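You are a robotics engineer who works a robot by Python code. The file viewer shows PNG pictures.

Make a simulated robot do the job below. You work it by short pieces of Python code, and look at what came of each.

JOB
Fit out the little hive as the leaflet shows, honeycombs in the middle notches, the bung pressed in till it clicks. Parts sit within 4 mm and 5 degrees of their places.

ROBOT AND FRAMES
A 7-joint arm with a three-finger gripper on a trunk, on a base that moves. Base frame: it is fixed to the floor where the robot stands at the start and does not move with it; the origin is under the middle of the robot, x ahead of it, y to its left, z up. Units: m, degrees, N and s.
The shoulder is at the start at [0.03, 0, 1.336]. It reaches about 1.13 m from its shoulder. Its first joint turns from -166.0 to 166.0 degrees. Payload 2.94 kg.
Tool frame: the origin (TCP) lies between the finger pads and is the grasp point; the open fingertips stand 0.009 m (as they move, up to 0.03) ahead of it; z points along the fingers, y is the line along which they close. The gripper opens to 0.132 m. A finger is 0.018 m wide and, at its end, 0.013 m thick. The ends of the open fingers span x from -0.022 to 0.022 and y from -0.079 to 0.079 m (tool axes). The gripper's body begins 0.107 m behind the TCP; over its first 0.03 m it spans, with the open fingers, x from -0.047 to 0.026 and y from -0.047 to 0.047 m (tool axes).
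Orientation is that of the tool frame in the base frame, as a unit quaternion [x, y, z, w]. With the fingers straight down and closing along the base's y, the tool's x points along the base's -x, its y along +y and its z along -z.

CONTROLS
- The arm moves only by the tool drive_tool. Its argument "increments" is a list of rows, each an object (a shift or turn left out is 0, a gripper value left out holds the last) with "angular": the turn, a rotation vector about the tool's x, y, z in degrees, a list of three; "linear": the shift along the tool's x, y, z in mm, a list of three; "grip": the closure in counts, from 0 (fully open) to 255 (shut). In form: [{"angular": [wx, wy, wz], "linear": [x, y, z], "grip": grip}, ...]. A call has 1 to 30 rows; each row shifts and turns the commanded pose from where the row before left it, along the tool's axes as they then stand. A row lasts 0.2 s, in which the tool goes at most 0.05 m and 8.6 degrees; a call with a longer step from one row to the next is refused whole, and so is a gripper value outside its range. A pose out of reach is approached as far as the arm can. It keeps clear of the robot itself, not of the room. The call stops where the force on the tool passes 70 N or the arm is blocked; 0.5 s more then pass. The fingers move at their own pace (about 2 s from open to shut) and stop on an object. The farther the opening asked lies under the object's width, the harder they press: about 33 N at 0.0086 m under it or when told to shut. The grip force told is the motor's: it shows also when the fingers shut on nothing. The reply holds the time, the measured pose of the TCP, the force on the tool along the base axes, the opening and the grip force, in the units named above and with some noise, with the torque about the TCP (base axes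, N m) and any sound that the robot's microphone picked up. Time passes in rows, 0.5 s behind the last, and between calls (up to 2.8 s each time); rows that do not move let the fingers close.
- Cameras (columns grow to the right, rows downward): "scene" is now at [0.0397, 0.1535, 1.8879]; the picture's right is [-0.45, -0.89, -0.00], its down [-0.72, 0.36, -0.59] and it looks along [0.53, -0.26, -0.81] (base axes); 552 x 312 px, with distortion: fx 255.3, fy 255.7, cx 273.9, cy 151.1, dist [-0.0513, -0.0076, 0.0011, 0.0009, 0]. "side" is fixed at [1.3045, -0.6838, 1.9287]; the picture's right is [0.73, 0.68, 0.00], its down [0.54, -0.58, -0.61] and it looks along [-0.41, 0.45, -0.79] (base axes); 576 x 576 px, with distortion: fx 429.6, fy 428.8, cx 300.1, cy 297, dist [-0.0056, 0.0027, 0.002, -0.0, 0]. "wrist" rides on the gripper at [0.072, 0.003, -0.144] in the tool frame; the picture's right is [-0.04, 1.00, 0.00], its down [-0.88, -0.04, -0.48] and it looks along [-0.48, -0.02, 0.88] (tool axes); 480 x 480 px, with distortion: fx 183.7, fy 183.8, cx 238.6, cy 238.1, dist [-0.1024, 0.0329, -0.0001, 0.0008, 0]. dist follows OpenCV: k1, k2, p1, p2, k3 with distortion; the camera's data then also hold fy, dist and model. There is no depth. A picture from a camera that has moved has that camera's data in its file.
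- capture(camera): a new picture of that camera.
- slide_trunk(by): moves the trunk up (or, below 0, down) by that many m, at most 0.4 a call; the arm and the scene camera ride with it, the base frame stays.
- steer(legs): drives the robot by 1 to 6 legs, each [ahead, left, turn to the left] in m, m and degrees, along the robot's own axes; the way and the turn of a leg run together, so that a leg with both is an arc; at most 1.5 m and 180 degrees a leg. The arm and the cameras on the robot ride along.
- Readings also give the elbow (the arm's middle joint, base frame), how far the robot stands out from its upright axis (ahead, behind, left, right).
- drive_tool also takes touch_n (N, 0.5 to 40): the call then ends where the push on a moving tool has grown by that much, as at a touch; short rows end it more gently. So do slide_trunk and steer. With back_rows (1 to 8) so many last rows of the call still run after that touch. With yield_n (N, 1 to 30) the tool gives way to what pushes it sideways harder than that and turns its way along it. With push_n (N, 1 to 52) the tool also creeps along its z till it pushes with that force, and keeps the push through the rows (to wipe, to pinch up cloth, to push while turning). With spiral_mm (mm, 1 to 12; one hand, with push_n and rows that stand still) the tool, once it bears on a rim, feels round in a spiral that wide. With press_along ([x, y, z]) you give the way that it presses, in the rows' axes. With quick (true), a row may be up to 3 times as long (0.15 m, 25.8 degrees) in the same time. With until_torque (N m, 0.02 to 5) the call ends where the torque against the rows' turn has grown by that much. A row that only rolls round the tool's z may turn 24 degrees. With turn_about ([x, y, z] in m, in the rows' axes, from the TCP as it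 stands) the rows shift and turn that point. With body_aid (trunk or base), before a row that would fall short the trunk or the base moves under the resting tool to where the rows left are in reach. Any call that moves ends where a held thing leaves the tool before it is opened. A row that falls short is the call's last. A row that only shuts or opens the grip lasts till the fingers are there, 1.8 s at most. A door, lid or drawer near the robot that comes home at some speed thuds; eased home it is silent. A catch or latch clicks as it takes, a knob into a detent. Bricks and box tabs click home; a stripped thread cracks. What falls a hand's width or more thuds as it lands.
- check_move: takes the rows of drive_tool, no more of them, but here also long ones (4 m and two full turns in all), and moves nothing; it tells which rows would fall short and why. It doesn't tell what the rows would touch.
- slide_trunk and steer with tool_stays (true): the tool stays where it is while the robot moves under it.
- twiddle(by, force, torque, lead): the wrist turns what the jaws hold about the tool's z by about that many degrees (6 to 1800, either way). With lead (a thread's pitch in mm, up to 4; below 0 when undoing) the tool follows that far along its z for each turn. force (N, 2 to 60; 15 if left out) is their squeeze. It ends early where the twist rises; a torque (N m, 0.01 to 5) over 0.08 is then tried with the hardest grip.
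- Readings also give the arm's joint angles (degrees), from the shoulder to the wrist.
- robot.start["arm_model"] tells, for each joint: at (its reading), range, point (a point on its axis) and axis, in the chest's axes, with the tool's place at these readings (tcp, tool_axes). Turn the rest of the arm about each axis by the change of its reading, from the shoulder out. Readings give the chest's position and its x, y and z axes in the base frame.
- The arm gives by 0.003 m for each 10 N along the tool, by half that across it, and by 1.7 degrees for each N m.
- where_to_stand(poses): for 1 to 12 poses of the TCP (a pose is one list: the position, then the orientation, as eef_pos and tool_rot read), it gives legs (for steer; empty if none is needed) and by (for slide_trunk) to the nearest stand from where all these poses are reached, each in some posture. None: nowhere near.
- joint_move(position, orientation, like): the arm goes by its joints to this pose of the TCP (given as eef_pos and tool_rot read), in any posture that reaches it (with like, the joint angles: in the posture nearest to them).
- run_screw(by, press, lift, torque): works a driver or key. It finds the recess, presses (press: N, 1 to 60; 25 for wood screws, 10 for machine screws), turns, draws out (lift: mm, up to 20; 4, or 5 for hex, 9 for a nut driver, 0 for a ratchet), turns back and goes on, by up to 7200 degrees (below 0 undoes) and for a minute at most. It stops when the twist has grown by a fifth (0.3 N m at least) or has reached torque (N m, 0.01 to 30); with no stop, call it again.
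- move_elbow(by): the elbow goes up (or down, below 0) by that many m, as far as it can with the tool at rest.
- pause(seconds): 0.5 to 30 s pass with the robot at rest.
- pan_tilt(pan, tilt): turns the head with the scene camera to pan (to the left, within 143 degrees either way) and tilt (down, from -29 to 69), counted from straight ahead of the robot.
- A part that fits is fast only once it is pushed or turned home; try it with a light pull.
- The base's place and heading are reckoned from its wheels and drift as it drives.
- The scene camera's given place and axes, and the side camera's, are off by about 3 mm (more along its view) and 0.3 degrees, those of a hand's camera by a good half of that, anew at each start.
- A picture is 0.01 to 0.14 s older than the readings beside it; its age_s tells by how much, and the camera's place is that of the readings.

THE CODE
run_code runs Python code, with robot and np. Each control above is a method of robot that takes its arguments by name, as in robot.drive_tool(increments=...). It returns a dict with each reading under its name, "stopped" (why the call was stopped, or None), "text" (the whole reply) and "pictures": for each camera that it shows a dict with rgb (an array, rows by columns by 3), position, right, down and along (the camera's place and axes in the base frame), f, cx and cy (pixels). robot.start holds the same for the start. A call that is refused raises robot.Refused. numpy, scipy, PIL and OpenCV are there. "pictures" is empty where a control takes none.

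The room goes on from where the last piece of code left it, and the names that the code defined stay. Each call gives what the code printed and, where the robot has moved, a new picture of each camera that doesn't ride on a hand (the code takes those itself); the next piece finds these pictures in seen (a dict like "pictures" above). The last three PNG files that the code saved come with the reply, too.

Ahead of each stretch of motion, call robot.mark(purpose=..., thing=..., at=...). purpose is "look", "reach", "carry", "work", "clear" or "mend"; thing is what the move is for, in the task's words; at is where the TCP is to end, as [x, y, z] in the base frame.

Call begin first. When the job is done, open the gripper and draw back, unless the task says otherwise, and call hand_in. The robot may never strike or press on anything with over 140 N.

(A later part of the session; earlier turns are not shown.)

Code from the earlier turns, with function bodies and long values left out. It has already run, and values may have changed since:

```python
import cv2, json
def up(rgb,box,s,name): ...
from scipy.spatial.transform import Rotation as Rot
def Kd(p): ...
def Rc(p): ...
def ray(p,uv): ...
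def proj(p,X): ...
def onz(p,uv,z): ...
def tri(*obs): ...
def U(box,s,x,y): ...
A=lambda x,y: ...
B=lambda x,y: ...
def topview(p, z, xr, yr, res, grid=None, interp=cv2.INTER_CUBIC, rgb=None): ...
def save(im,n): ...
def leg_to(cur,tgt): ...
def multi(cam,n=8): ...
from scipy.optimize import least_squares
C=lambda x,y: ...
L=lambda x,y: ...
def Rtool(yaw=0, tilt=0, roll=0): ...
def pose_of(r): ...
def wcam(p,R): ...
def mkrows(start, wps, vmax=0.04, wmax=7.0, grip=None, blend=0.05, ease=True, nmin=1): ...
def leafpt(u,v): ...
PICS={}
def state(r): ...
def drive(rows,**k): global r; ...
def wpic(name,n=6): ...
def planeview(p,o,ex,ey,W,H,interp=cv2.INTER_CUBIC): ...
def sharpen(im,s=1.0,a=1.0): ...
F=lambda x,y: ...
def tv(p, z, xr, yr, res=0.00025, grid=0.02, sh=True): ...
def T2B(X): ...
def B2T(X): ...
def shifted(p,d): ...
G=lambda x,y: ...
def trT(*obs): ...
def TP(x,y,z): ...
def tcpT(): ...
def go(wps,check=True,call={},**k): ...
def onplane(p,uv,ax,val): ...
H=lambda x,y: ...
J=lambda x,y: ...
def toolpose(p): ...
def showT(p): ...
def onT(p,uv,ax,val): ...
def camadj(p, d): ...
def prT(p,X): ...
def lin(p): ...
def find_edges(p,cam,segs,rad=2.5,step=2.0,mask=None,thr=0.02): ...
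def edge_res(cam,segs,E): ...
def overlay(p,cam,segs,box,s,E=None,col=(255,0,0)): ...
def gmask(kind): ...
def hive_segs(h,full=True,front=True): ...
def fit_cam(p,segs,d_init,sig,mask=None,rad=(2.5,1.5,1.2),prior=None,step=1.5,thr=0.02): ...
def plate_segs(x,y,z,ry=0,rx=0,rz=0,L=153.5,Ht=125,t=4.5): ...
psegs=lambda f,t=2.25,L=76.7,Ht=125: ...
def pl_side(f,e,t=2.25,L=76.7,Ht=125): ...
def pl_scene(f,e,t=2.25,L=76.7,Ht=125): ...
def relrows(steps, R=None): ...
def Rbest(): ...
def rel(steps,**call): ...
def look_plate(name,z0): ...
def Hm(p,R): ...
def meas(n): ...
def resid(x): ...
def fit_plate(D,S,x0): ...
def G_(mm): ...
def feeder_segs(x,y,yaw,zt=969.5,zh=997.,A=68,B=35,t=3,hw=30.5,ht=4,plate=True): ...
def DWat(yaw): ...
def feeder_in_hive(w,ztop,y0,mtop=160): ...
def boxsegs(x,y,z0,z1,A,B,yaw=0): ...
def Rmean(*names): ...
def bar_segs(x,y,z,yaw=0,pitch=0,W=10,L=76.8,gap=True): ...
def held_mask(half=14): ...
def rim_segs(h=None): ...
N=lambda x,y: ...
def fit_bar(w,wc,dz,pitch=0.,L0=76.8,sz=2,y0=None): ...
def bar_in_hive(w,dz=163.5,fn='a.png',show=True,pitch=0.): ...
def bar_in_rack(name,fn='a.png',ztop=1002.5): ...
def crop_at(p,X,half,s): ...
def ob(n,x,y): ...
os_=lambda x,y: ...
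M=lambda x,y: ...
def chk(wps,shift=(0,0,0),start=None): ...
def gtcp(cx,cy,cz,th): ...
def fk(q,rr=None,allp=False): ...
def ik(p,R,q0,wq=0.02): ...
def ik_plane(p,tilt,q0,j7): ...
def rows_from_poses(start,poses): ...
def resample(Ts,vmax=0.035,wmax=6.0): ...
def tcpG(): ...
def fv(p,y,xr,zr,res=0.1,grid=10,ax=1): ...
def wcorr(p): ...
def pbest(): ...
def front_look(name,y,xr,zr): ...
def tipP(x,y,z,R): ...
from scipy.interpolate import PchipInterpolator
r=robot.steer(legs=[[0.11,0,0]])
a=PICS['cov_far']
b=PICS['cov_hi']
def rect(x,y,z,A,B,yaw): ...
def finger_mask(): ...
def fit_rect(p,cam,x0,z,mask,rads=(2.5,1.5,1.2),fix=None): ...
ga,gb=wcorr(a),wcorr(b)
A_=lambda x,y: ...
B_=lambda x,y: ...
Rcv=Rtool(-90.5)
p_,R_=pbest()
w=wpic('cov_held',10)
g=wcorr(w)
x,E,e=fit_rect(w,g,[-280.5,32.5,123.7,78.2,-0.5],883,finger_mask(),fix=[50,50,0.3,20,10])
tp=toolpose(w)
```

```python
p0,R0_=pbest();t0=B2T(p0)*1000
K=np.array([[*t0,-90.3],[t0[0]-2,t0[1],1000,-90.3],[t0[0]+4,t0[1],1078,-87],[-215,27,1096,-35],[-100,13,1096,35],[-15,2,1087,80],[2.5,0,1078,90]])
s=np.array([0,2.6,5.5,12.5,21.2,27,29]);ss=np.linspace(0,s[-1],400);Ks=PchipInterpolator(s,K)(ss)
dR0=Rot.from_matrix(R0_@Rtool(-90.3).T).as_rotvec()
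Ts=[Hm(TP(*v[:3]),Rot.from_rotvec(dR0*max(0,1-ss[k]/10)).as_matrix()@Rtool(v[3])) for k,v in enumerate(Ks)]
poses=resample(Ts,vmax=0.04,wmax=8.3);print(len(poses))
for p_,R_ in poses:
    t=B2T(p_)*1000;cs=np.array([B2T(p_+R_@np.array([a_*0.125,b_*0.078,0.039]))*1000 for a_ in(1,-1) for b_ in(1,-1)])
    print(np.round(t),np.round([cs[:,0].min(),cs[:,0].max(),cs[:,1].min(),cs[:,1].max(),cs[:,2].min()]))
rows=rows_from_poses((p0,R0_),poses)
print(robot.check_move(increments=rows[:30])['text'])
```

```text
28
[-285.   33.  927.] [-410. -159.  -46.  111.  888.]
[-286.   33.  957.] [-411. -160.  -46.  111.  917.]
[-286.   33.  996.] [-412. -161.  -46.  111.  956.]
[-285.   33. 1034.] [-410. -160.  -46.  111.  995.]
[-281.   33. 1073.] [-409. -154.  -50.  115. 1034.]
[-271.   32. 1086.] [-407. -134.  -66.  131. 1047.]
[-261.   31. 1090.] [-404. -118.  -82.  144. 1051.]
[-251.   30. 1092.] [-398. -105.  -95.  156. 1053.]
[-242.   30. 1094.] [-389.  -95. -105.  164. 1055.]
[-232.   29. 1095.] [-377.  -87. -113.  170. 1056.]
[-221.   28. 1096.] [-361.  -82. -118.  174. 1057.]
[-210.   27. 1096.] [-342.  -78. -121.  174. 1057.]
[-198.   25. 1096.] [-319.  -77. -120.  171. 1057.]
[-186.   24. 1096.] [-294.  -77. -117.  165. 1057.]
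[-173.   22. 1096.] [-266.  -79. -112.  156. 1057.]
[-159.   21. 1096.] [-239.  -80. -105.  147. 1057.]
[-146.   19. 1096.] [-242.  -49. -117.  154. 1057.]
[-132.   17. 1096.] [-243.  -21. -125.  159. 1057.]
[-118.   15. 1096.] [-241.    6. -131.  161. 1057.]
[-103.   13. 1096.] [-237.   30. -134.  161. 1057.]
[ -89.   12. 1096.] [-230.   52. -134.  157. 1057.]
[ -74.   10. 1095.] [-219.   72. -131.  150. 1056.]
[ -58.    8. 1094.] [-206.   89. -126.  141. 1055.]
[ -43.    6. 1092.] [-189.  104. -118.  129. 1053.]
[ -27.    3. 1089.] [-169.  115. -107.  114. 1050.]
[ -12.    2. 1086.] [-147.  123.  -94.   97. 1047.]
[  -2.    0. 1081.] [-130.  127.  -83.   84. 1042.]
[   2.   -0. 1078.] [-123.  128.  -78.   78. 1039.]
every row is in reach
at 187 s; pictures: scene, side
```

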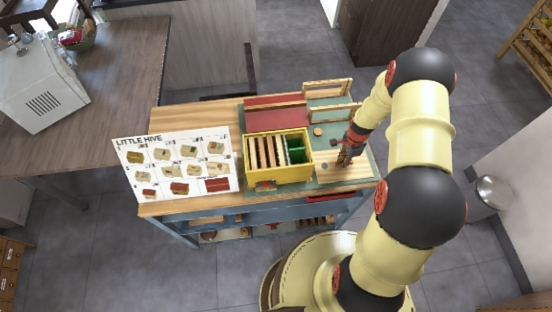

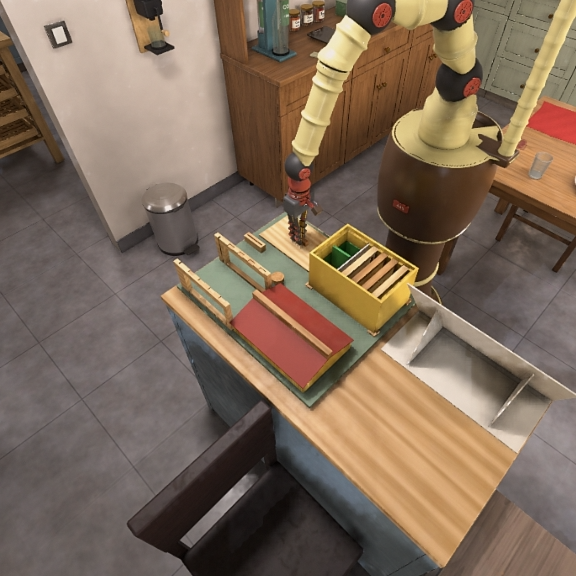

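```python
K=np.array([[*t0,-90.3],[t0[0]-2,t0[1],1000,-90.3],[t0[0]+2,t0[1],1088,-88],[-215,27,1106,-35],[-100,13,1105,35],[-15,2,1091,80],[2.5,0,1079,90]])
Ks=PchipInterpolator(s,K)(ss)
Ts=[Hm(TP(*v[:3]),Rot.from_rotvec(dR0*max(0,1-ss[k]/10)).as_matrix()@Rtool(v[3])) for k,v in enumerate(Ks)]
poses=resample(Ts,vmax=0.04,wmax=8.3);print(len(poses))
rows=rows_from_poses((p0,R0_),poses)
c=robot.check_move(increments=rows)['text'];print(c)
if 'every row is in reach' in c:
    robot.mark(purpose='carry',thing='cover board',at=[float(v) for v in TP(2.5,0,1053.5)])
    drive(rows);tcpT()
    w=wpic('cov_over',10)
    save(cv2.resize(sharpen(w['rgb']),None,fx=2,fy=2,interpolation=cv2.INTER_CUBIC),'b.png')
```

```text
28
every row is in reach
clock: 193.8 | eef_pos: [0.8851, 0.0456, 1.0802] | tool_rot: [0.013, 1.0, -0.001, 0.002] | force: [-0.7, 0.3, -1.7] | torque: [0.01, -0.01, 0.01] | grip_width: 0.0161 | finger_force: 30.5 | joint angles: [-10.8, 10.3, 40.2, 94.5, 0.4, 34.5, -79.3] | joints allow a turn about the tool's z of: [250.0, -90.0] | trunk travel left (down, up): [-0.399, 0.141] | robot x, y, heading: [0.8001, 0.5802, -91.0]
TCP in T [   2.1    0.7 1080.2] rot [-0.27 -0.09 89.91] open 0.0161 F [-0.7, 0.3, -1.7]
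at 194 s; pictures: scene, side, b.png
```

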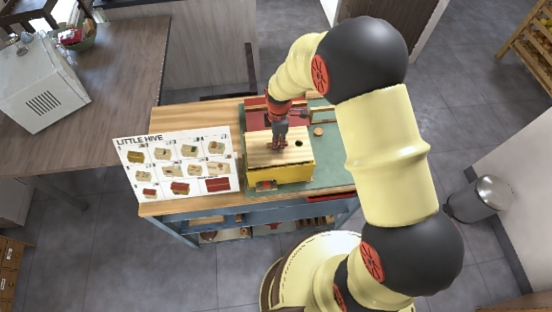

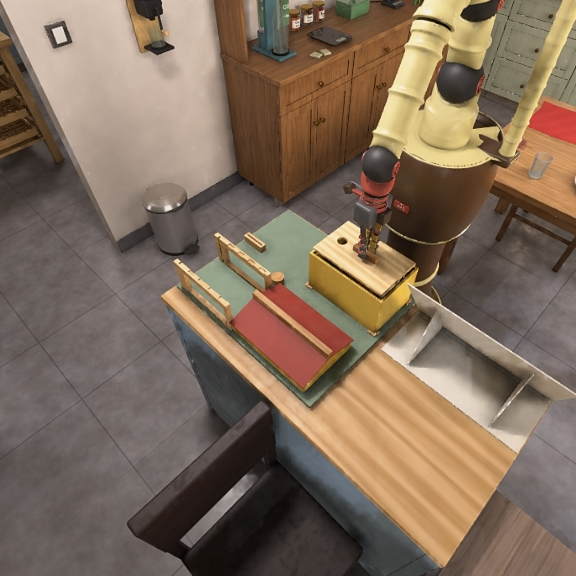

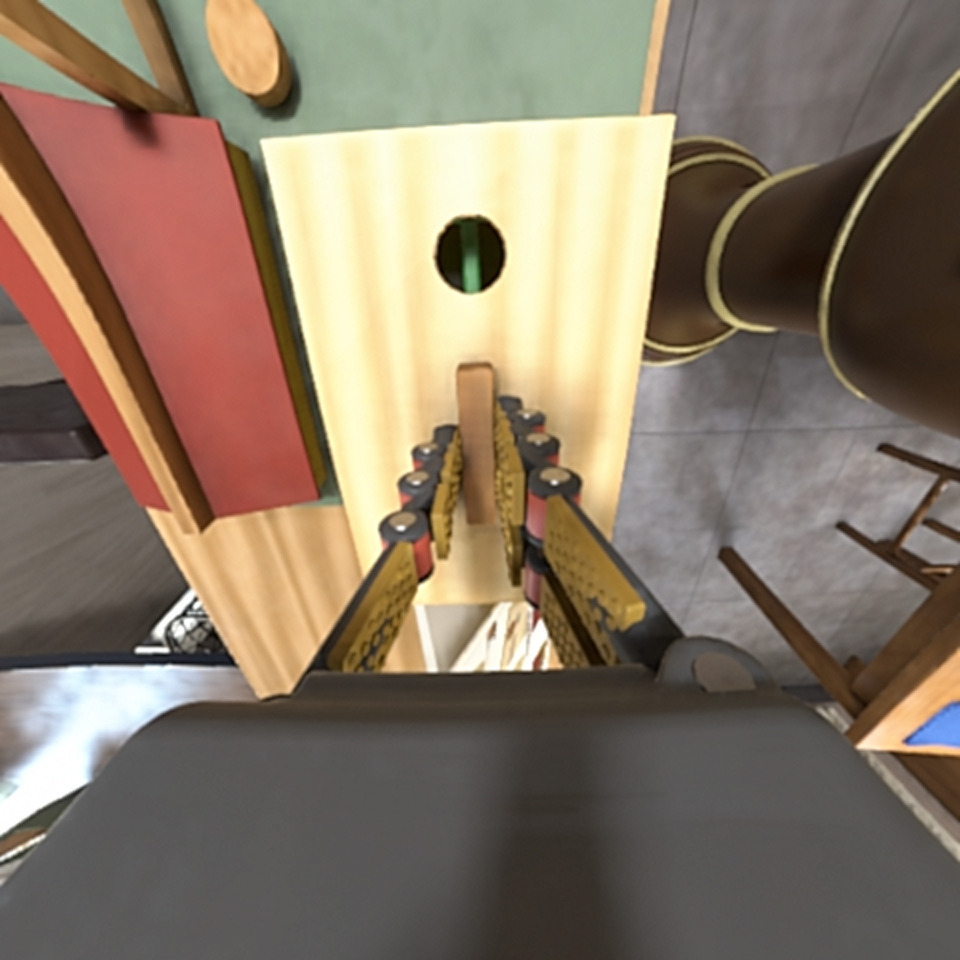

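```python
g=wcorr(w);tp=toolpose(w);zt=B2T(tp[0])[2]*1000
m_=finger_mask();m_[290:330,215:245]=0
x,E,e=fit_rect(w,g,[0,0.5,123.3,77.7,0],zt-31.0,m_);print(np.round(x,2),len(E),round(e,2),B2T(tp[0])*1000)
rel([((0,-0.3,-10),(0.15,0,0),4)],touch_n=3)
w=wpic('cov_over2',12)
save(cv2.resize(sharpen(w['rgb'])[30:330,100:370],None,fx=4,fy=4,interpolation=cv2.INTER_CUBIC),'b.png')
```

```text
[ -1.42   0.38 123.32  78.42  -0.05] 371 0.22 [   1.2092    0.1414 1079.0209]
clock: 195.1 | eef_pos: [0.8849, 0.0453, 1.0701] | tool_rot: [0.013, 1.0, -0.001, 0.002] | force: [-0.3, 0.3, -2.3] | torque: [0.02, 0.01, 0.03] | grip_width: 0.0161 | finger_force: 30.9 | joint angles: [-10.7, 11.0, 40.6, 94.2, 0.3, 33.6, -79.2] | joints allow a turn about the tool's z of: [250.0, -90.0] | trunk travel left (down, up): [-0.399, 0.141] | robot x, y, heading: [0.8001, 0.5802, -91.0]
TCP in T [   1.9    0.3 1070.1] rot [-0.27 -0.09 89.91] open 0.0161 F [-0.3, 0.3, -2.3]
at 195 s; pictures: scene, side, b.png
```

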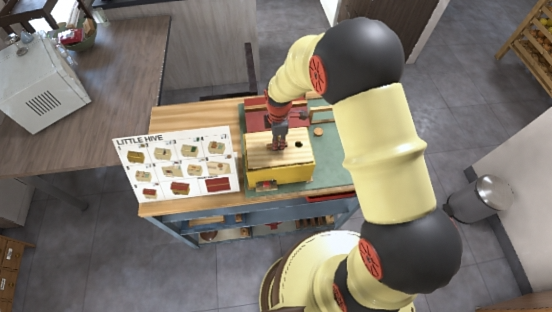

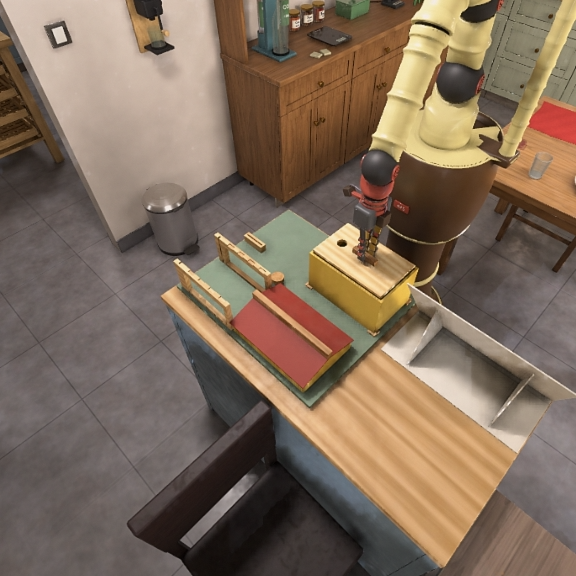

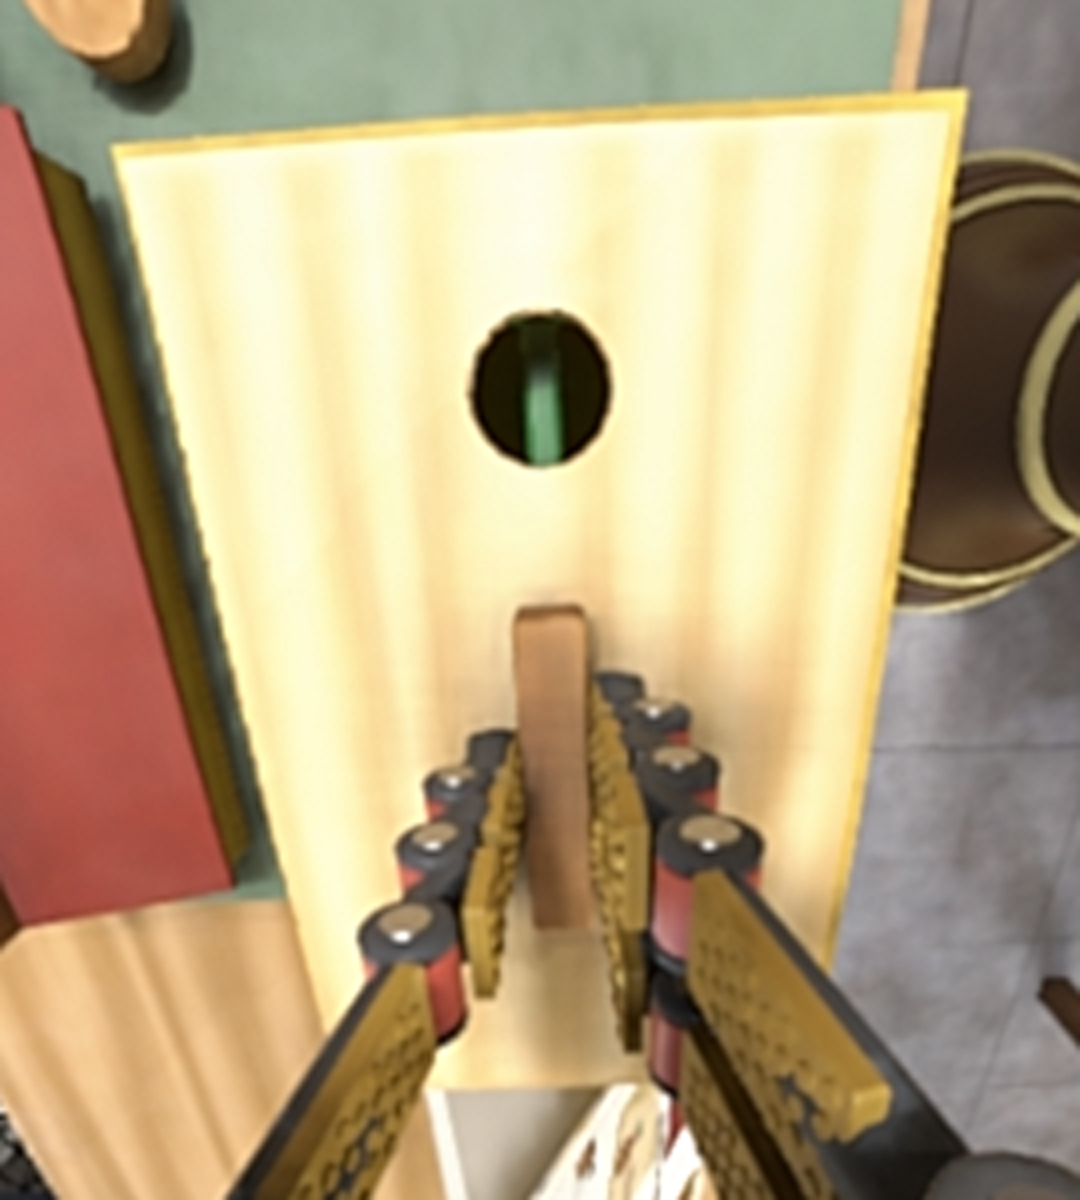

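```python
w1=PICS['cov_over'];w2=PICS['cov_over2']
g2=wcorr(w2);tp=toolpose(w2);zt=B2T(tp[0])[2]*1000
w1b=dict(w2);w1b['rgb']=w1['rgb']
for dz in(31,32.5):
    xc,E,e=fit_rect(w1b,g2,[-1,0.5,123.3,78,0],zt-dz,m_);print('cover',dz,np.round(xc,2),len(E),round(e,2))
mr=finger_mask();mr[290:330,215:245]=1
xr,E2,e=fit_rect(w2,g2,[0,0.5,131.4,85.9,0],1027,mr,rads=(1.6,1.3,1.2),fix=[50,50,0.01,20,10]);print('rim',np.round(xr,2),len(E2),round(e,2),B2T(tp[0])*1000)
im=overlay(w2,g2,rect(xr[0],xr[1],1027,*xr[2:])+rect(xc[0],xc[1],zt-dz,*xc[2:]),(100,30,370,330),4,E2);save(im,'a.png')
print(np.degrees(Rot.from_matrix(Rbest()@Rtool(90).T).as_rotvec()))
```

```text
cover 31 [ -1.21  -1.07 123.34  78.41  -0.05] 371 0.22
cover 32.5 [ -0.61  -1.09 124.4   79.08  -0.05] 371 0.22
rim [  0.25   0.19 131.4   86.28   0.19] 348 0.22 [   1.3915   -1.3253 1071.4429]
[-0.1221 -0.1763 -0.1034]
at 195 s; pictures: a.png
```

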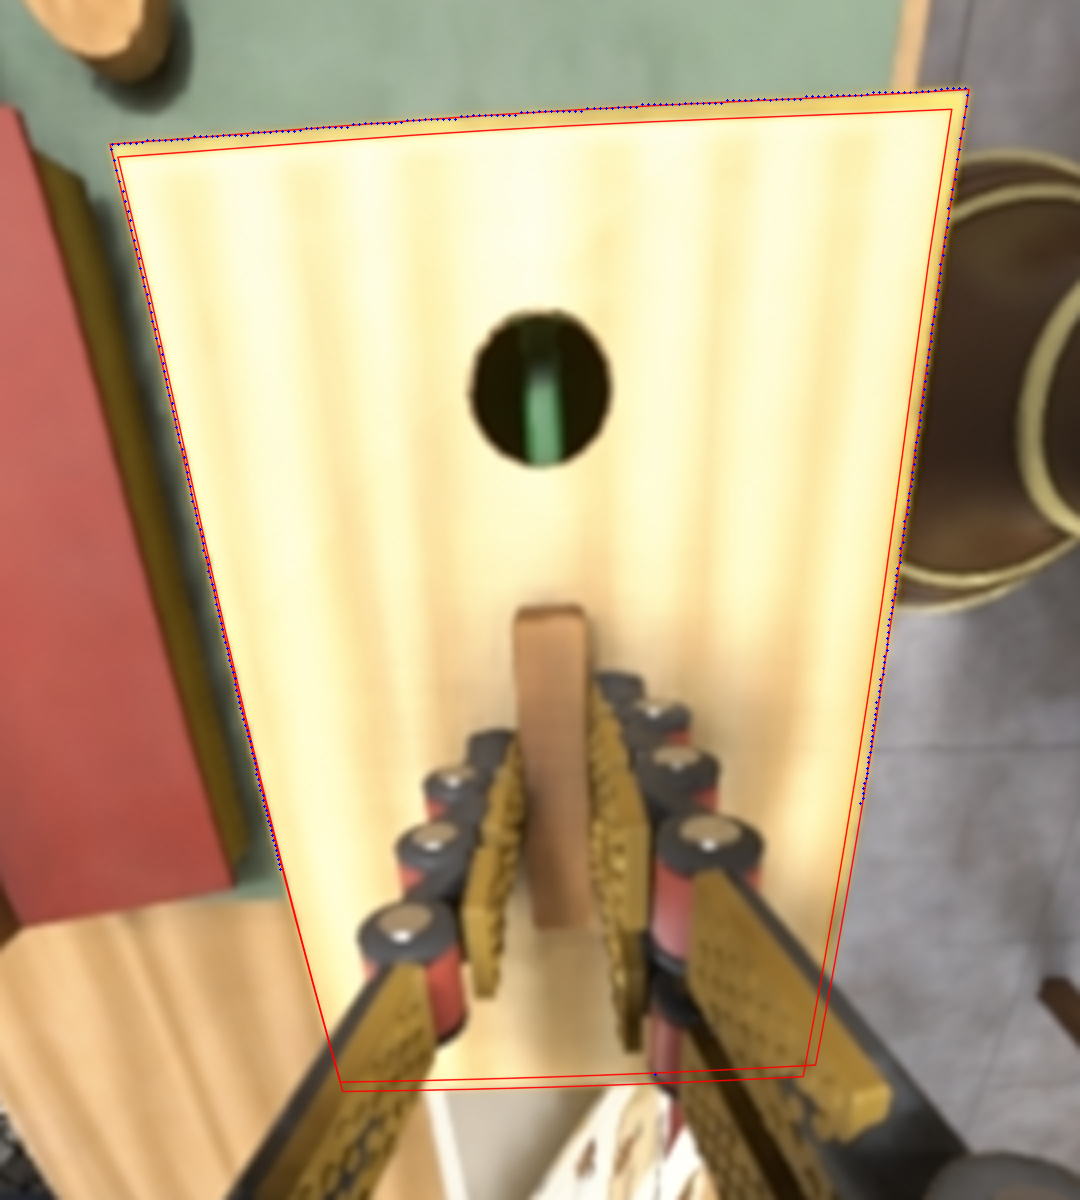

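```python
rel([((1.35,1.25,-3.5),(0.1,0.15,0.24),3)],touch_n=3)
def cov_check(name):
    w2=wpic(name,12);g2=wcorr(w2);tp=toolpose(w2);zt=B2T(tp[0])[2]*1000
    w1b=dict(w2);w1b['rgb']=w1['rgb']
    xc,E,e=fit_rect(w1b,g2,[B2T(tp[0])[0]*1000-2.8,B2T(tp[0])[1]*1000+0.25,122.8,78,0],zt-30.3,m_);print('cover',np.round(xc,2),len(E),round(e,2))
    xr,E2,e=fit_rect(w2,g2,[0,0.5,131.4,86.2,0],1027,mr,rads=(2,1.3,1.2),fix=[50,50,0.01,20,10]);print('rim',np.round(xr,2),len(E2),round(e,2),B2T(tp[0])*1000)
    print('-x gap',round((xc[0]-xc[2])-(xr[0]-xr[2])-7.2,2),'dy',round(xr[1]-xc[1],2),'dyaw',round(xr[4]-xc[4],2))
    im=overlay(w2,g2,rect(xr[0],xr[1],1027,*xr[2:])+rect(xc[0],xc[1],zt-30.3,*xc[2:]),(100,30,370,330),4,E2);save(im,'a.png')
cov_check('cov_over3')
```

```text
clock: 196.1 | eef_pos: [0.8867, 0.0477, 1.0659] | tool_rot: [0.009, 1.0, -0.001, 0.001] | force: [0.0, 0.1, -1.2] | torque: [0.05, 0.02, 0.0] | grip_width: 0.0161 | finger_force: 30.4 | joint angles: [-11.0, 11.3, 40.9, 94.2, 0.2, 33.2, -79.5] | joints allow a turn about the tool's z of: [250.0, -90.0] | trunk travel left (down, up): [-0.399, 0.141] | robot x, y, heading: [0.8001, 0.5802, -91.0]
TCP in T [   3.6    2.8 1065.9] rot [-0.18  0.   90.37] open 0.0161 F [0.0, 0.1, -1.2]
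cover [  0.11   2.7  122.77  78.14   0.48] 371 0.23
rim [  1.03   2.19 131.4   86.52   0.18] 374 0.21 [   3.1517    2.3823 1067.0407]
-x gap 0.51 dy -0.51 dyaw -0.29
at 196 s; pictures: scene, side, a.png
```

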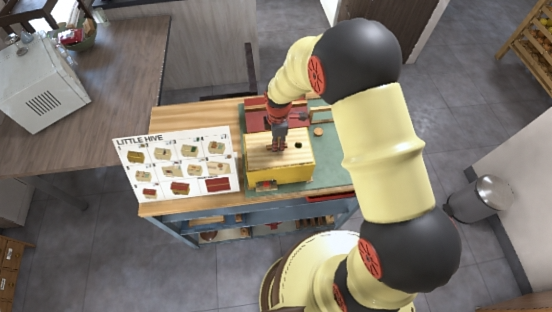

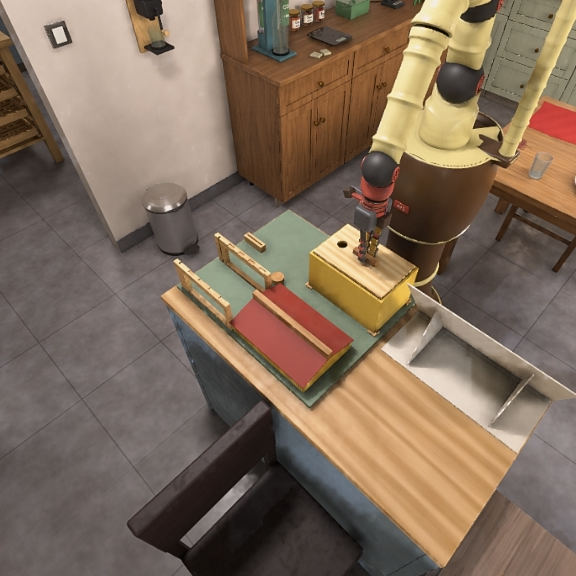

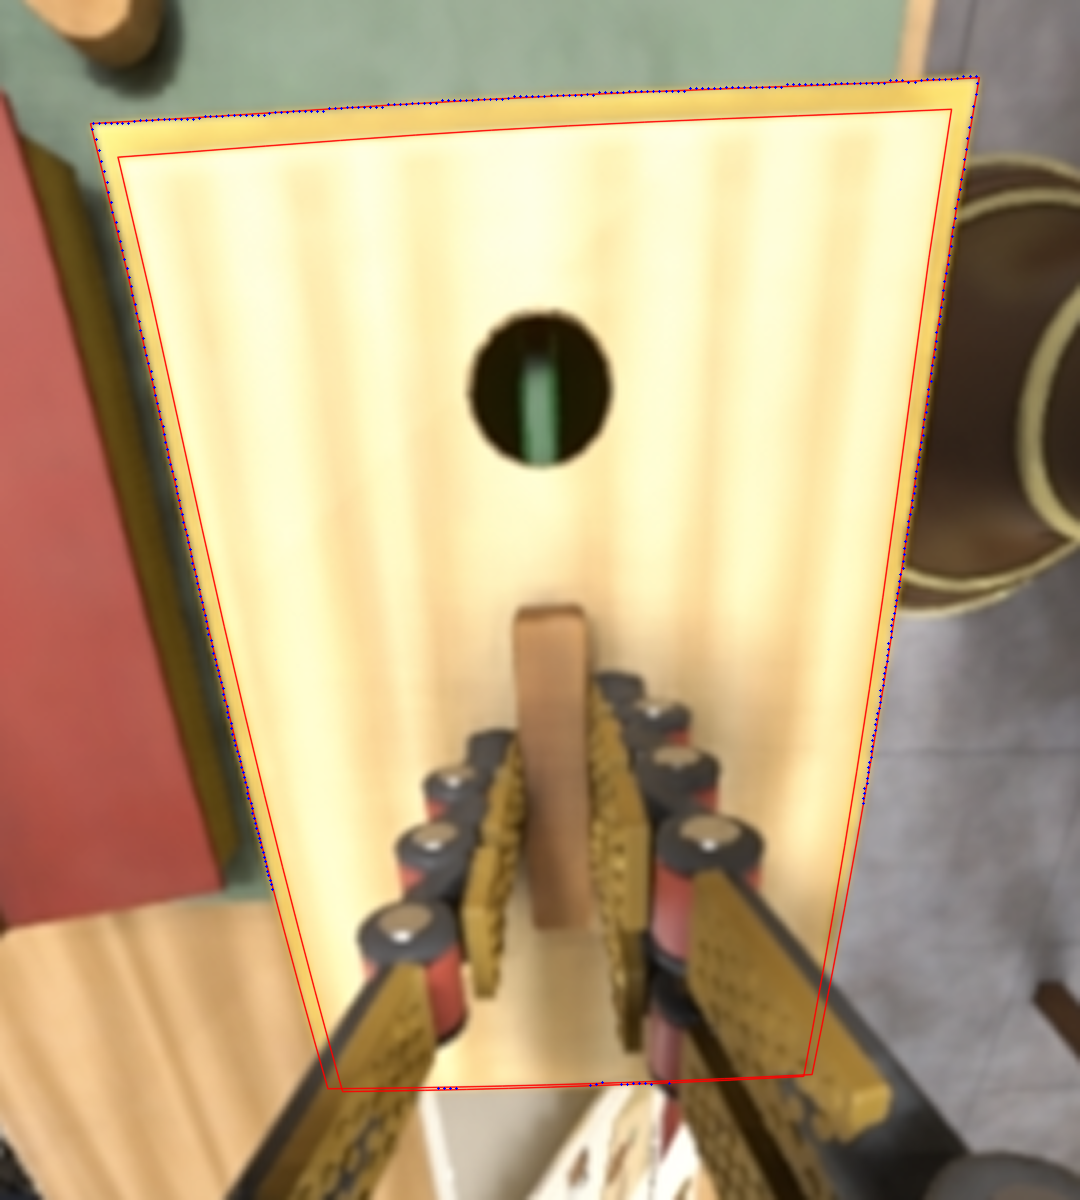

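```python
rel([((0.5,-0.35,-1.0),(0,0,-0.2),2),((0,0,-18),None,12)],touch_n=3.5)
w=wpic('cov_in',12)
save(cv2.resize(sharpen(w['rgb'])[20:330,90:380],None,fx=3.5,fy=3.5,interpolation=cv2.INTER_CUBIC),'b.png')
```

```text
clock: 199.2 | eef_pos: [0.8865, 0.0467, 1.0541] | tool_rot: [0.012, 1.0, 0.0, 0.002] | force: [0.3, -0.6, -0.6] | torque: [-0.07, 0.05, -0.03] | grip_width: 0.0161 | finger_force: 30.2 | joint angles: [-11.0, 12.5, 41.4, 93.7, 0.4, 32.1, -79.2] | joints allow a turn about the tool's z of: [250.0, -90.0] | trunk travel left (down, up): [-0.399, 0.141] | robot x, y, heading: [0.8001, 0.5802, -91.0] | stopped in row 13: the force on the tool changed by as much as was asked; the commanded pose now lies on the row's line, as far along as the tool got
TCP in T [   3.5    1.8 1054.1] rot [-0.18 -0.18 90.02] open 0.0161 F [0.3, -0.6, -0.6]
at 199 s; pictures: scene, side, b.png
```

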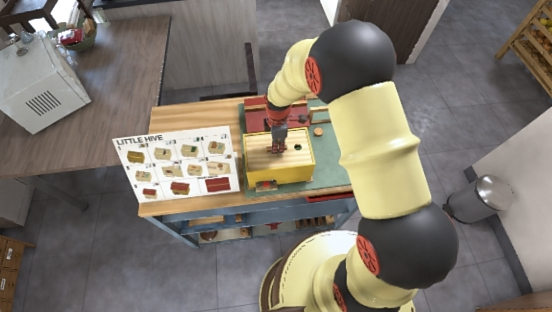

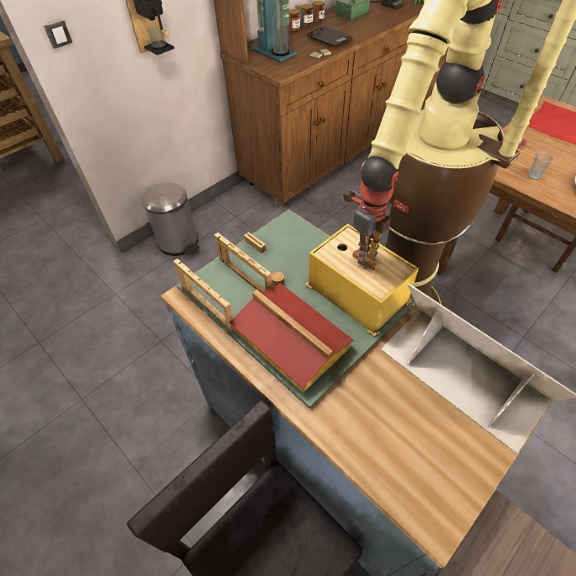

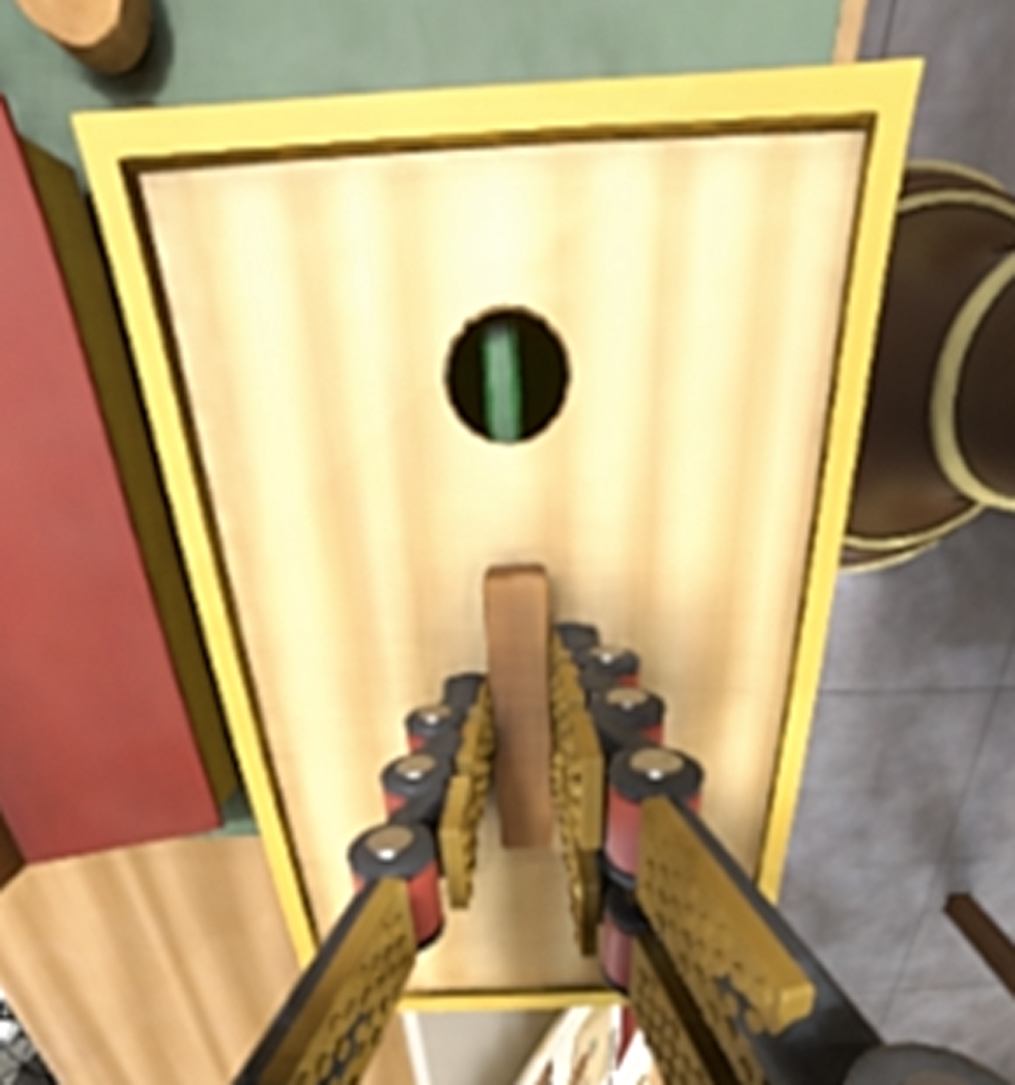

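```python
def crop(nm,box,s): 
    x0,y0,x1,y1=box;return cv2.resize(sharpen(PICS[nm]['rgb'])[y0:y1,x0:x1],None,fx=s,fy=s,interpolation=cv2.INTER_CUBIC)
i1=crop('cov_far',(382,108,442,168),9);i2=crop('cov_hi',(314,110,374,170),9);i3=crop('cov_over',(95,0,155,60),9)
save(np.hstack([i1,i2,i3]),'a.png')
ims=[]
for nm in('cov_far','cov_hi','cov_over'):
    ims.append(tv(wcorr(PICS[nm]),0.901,(-0.25,-0.17),(-0.18,-0.10),0.00016,grid=0.01))
save(np.hstack(ims),'b.png')
for nm in('cov_far','cov_hi','cov_over'):print(nm,B2T(wcorr(PICS[nm])['position'])*1000)
```

```text
cov_far [-210.0503  139.736  1215.7063]
cov_hi [-208.5804   26.3385 1215.6098]
cov_over [ -69.7197    2.7675 1222.505 ]
at 199 s; pictures: a.png, b.png
```

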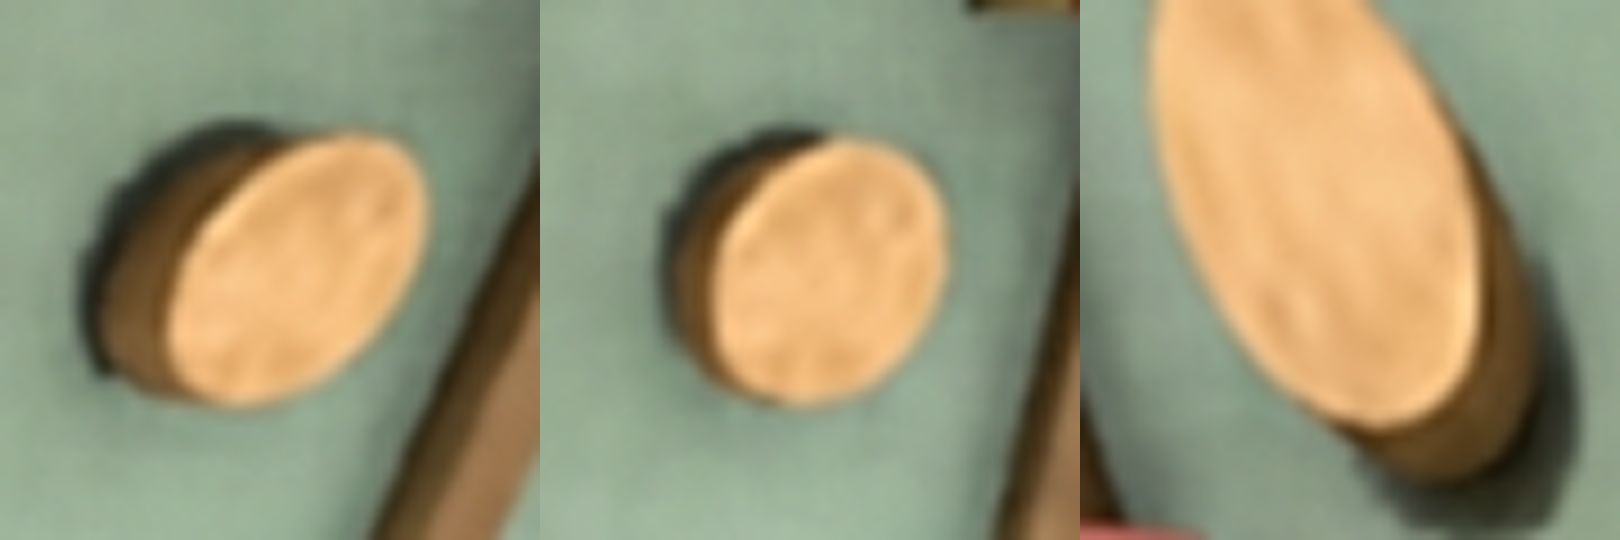

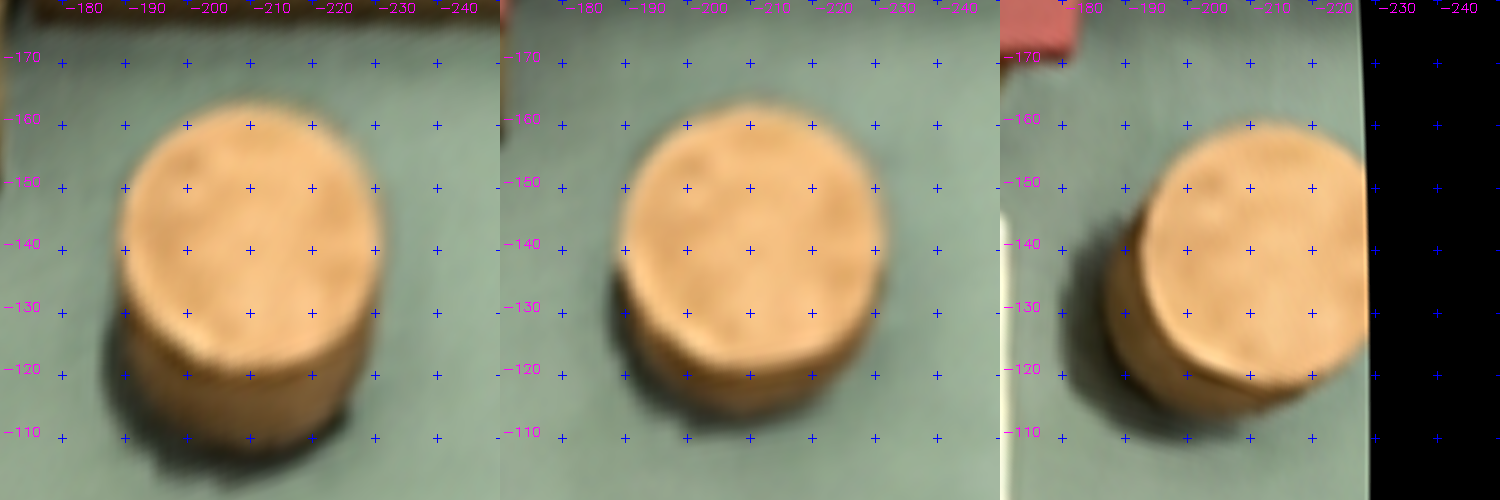

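```python
i1=crop('cov_hi',(320,0,480,200),5);i2=crop('cov_over',(0,0,180,200),5)
save(np.hstack([i1,i2]),'a.png')
i1=crop('cov_far',(380,0,480,290),4);i2=crop('cov_hi',(330,0,480,290),4)
save(np.hstack([i1,i2]),'b.png')
```

```text
at 199 s; pictures: a.png, b.png
```

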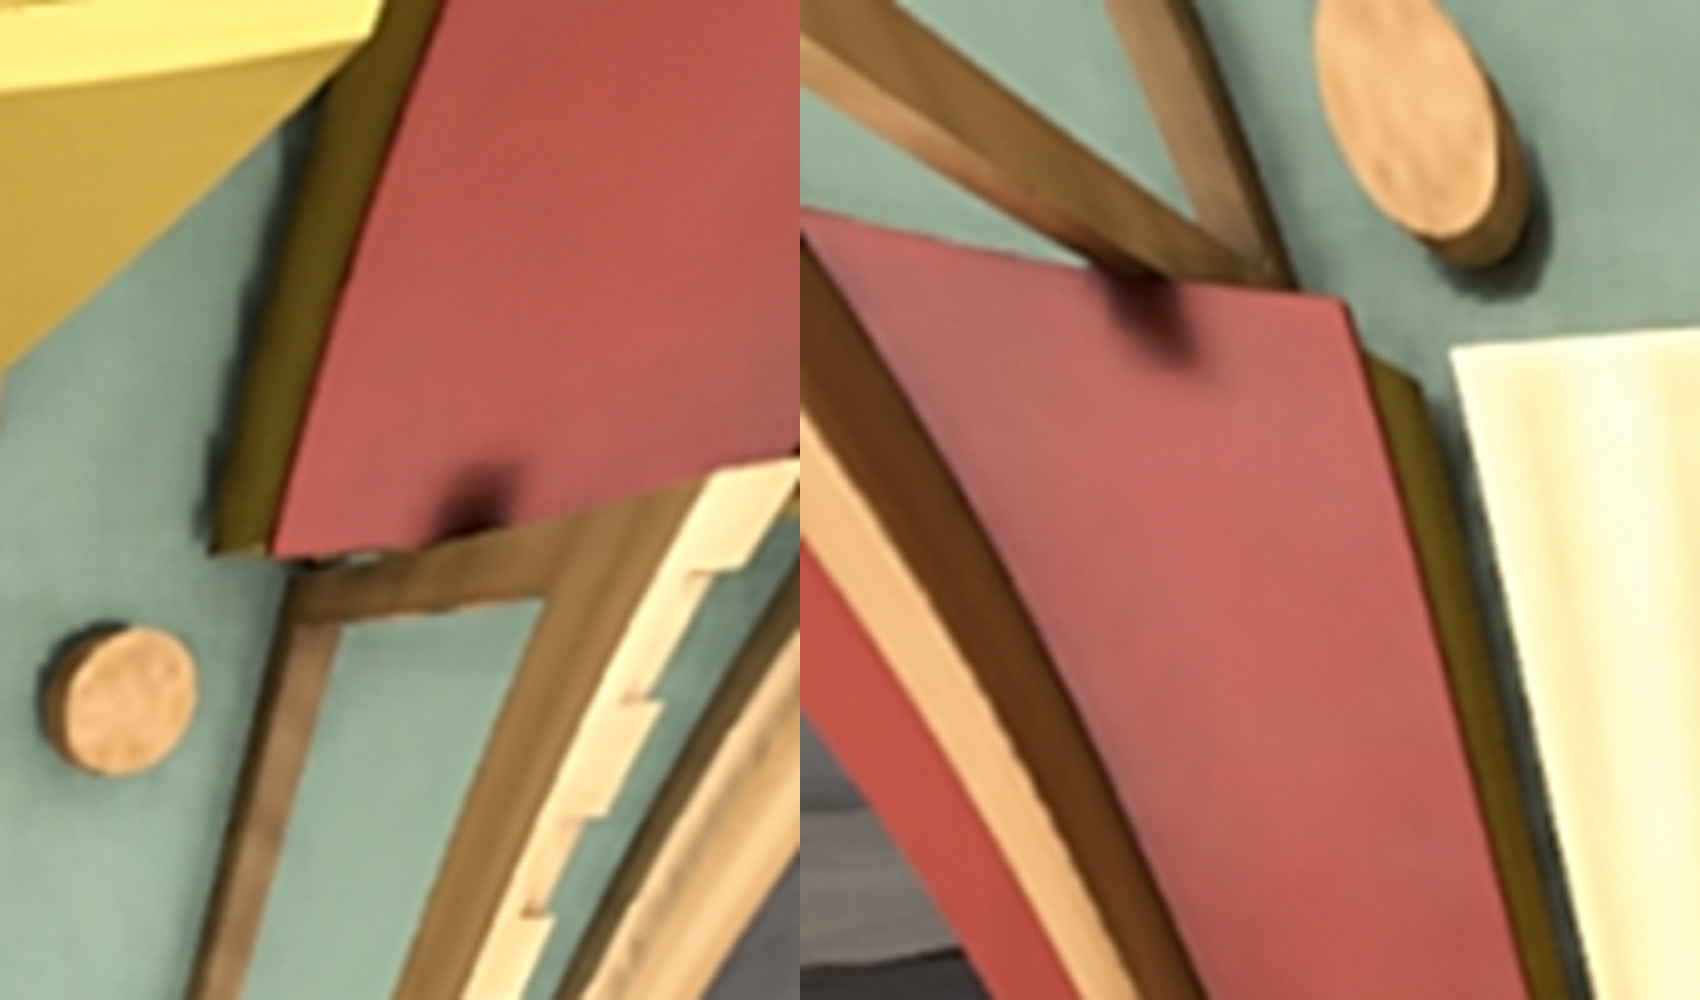

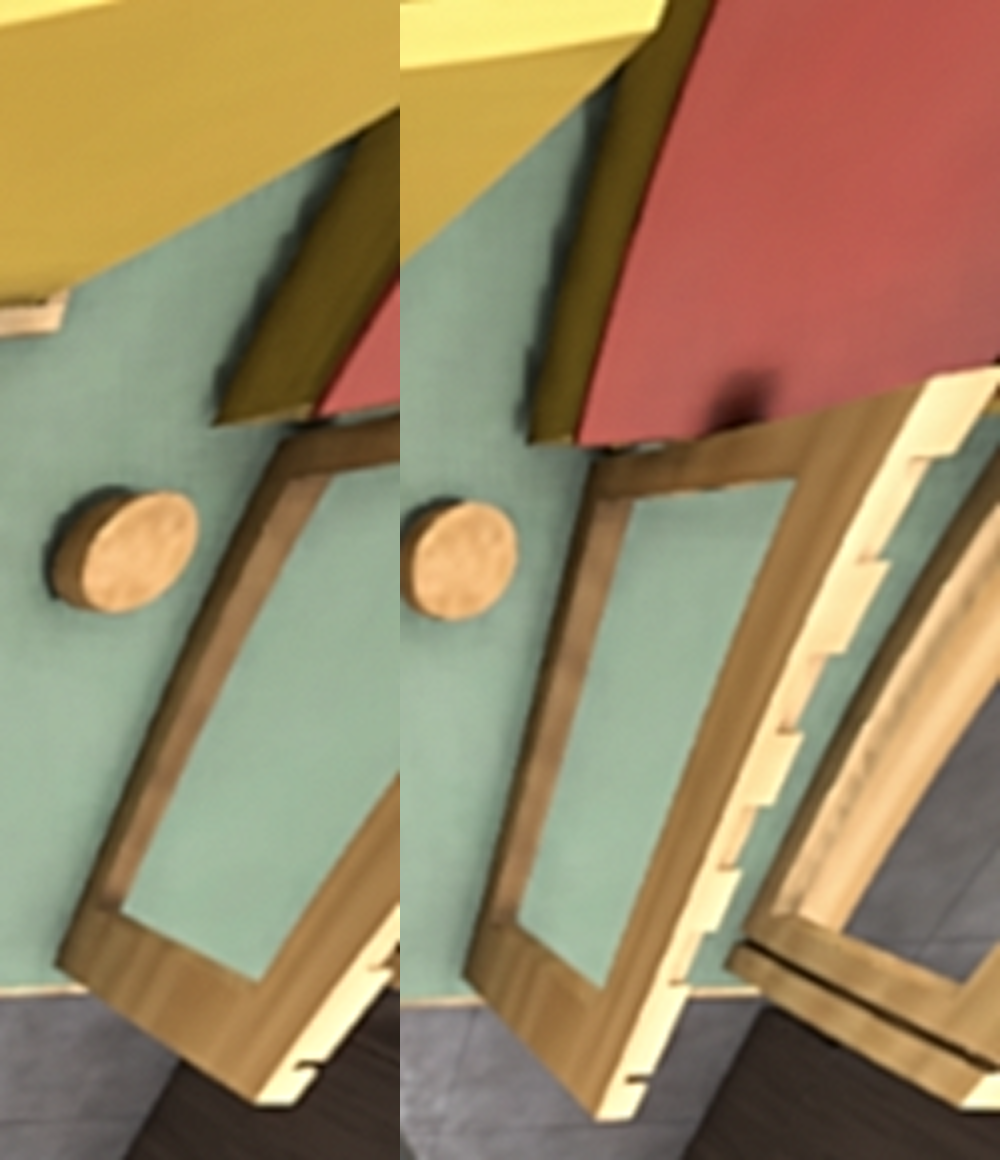

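```python
gf,gh,go_=wcorr(PICS['cov_far']),wcorr(PICS['cov_hi']),wcorr(PICS['cov_over'])
H5=lambda x,y:U((320,0),5,x,y);O5=lambda x,y:U((0,0),5,x-800,y);F4=lambda x,y:U((380,0),4,x,y);H4=lambda x,y:U((330,0),4,x-400,y)
print('roof eave corner',trT((gh,H5(274,556)),(go_,O5(1342,300)),(gf,F4(318,416))))
print('roof skirt foot',trT((gh,H5(211,555)),(go_,O5(1420,383)),(gf,F4(215,425))))
print('rack foot near',trT((gh,H4(592,455)),(gf,F4(280,443))),onT(gh,H4(592,455),2,877))
print('rack foot far',trT((gh,H4(466,975)),(gf,F4(57,964))),onT(gh,H4(466,975),2,877))
print('rack top far',trT((gh,H4(598,1120)),(gf,F4(256,1104))))
print('rack top near',onT(gh,H5(708,470),1,-189),onT(gh,H5(798,458),2,1003))
print('roof far eave corner',onT(go_,[319/2,497/2],2,912))
```

```text
roof eave corner (array([-173.4, -159.8,  925.5]), [1.39, 1.35, 0.34])
roof skirt foot (array([-168.1, -164.7,  886.7]), [1.22, 0.91, 0.45])
rack foot near (array([-173.2, -196.4,  881.5]), [1.13, 1.46]) [-171.3 -199.6  877. ]
rack foot far (array([-413.1, -200.8,  879. ]), [0.05, 0.05]) [-414.5 -202.2  877. ]
rack top far (array([-415.6, -199.1,  994.9]), [0.04, 0.04])
rack top near [-174.1 -189.  1002.2] [-174.5 -202.  1003. ]
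roof far eave corner [ 115.8 -164.5  912. ]
at 199 s; pictures: none, as the robot has not moved
```

```python
p0,R0_=pbest();t0=B2T(p0)*1000
Rb=Rtool(33)
wps=[(TP(t0[0],t0[1],1092),R0_),(TP(-210.5,-141,1098),Rtool(38)),(TP(-210.5,-141,965),Rb)]
rows,poses=mkrows((p0,R0_),wps,vmax=0.035,wmax=7,blend=[0.018,0.04])
rows=[{'grip':G_(27)},{}]+rows;rows[5]['grip']=G_(55)
for p_,R_ in poses: print(np.round(B2T(p_)*1000),end=' ')
c=robot.check_move(increments=rows)['text'];print(c,len(rows))
if 'every row is in reach' in c:
    robot.mark(purpose='clear',thing='cover board',at=[float(v) for v in poses[1][0]])
    drive(rows[:4])
    robot.mark(purpose='reach',thing='bung',at=[float(v) for v in TP(-210.5,-141,918)])
    drive(rows[4:]);tcpT()
    w=wpic('bung_hi',10);g=wcorr(w)
    save(cv2.resize(sharpen(w['rgb']),None,fx=2,fy=2,interpolation=cv2.INTER_CUBIC),'b.png')
    save(tv(g,0.902,(-0.27,-0.15),(-0.20,-0.09),0.00016,grid=0.01),'a.png')
```

```text
[   3.    2. 1063.] [   1.    0. 1085.] [ -21.  -14. 1093.] [ -48.  -32. 1093.] [ -75.  -50. 1094.] [-102.  -68. 1095.] [-129.  -86. 1096.] [-156. -105. 1096.] [-183. -123. 1097.] [-202. -135. 1088.] [-210. -141. 1065.] [-210. -141. 1033.] [-210. -141. 1000.] [-210. -141.  975.] [-210. -141.  965.] every row is in reach 17
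clock: 200.9 | eef_pos: [0.8834, 0.044, 1.0854] | tool_rot: [0.012, 1.0, 0.0, 0.002] | force: [-0.1, -0.4, -0.5] | torque: [-0.02, 0.03, -0.04] | grip_width: 0.0263 | finger_force: 0.1 | joint angles: [-10.6, 10.3, 39.7, 94.3, 0.4, 35.5, -79.5] | joints allow a turn about the tool's z of: [250.0, -90.0] | trunk travel left (down, up): [-0.399, 0.141] | robot x, y, heading: [0.8001, 0.5803, -91.0]
clock: 204.4 | eef_pos: [0.6702, -0.0916, 0.9654] | tool_rot: [0.485, 0.875, -0.002, 0.0] | force: [-0.3, -1.0, -0.1] | torque: [-0.01, -0.01, -0.01] | grip_width: 0.0544 | finger_force: 0.0 | joint angles: [10.0, 37.9, 34.7, 69.4, 0.0, 37.4, -43.2] | joints allow a turn about the tool's z of: [210.0, -130.0] | trunk travel left (down, up): [-0.399, 0.141] | robot x, y, heading: [0.8001, 0.5802, -91.0]
TCP in T [-209.4 -141.8  965.4] rot [-0.16  0.17 33.4 ] open 0.0544 F [-0.3, -1.0, -0.1]
at 204 s; pictures: scene, side, b.png, a.png
```

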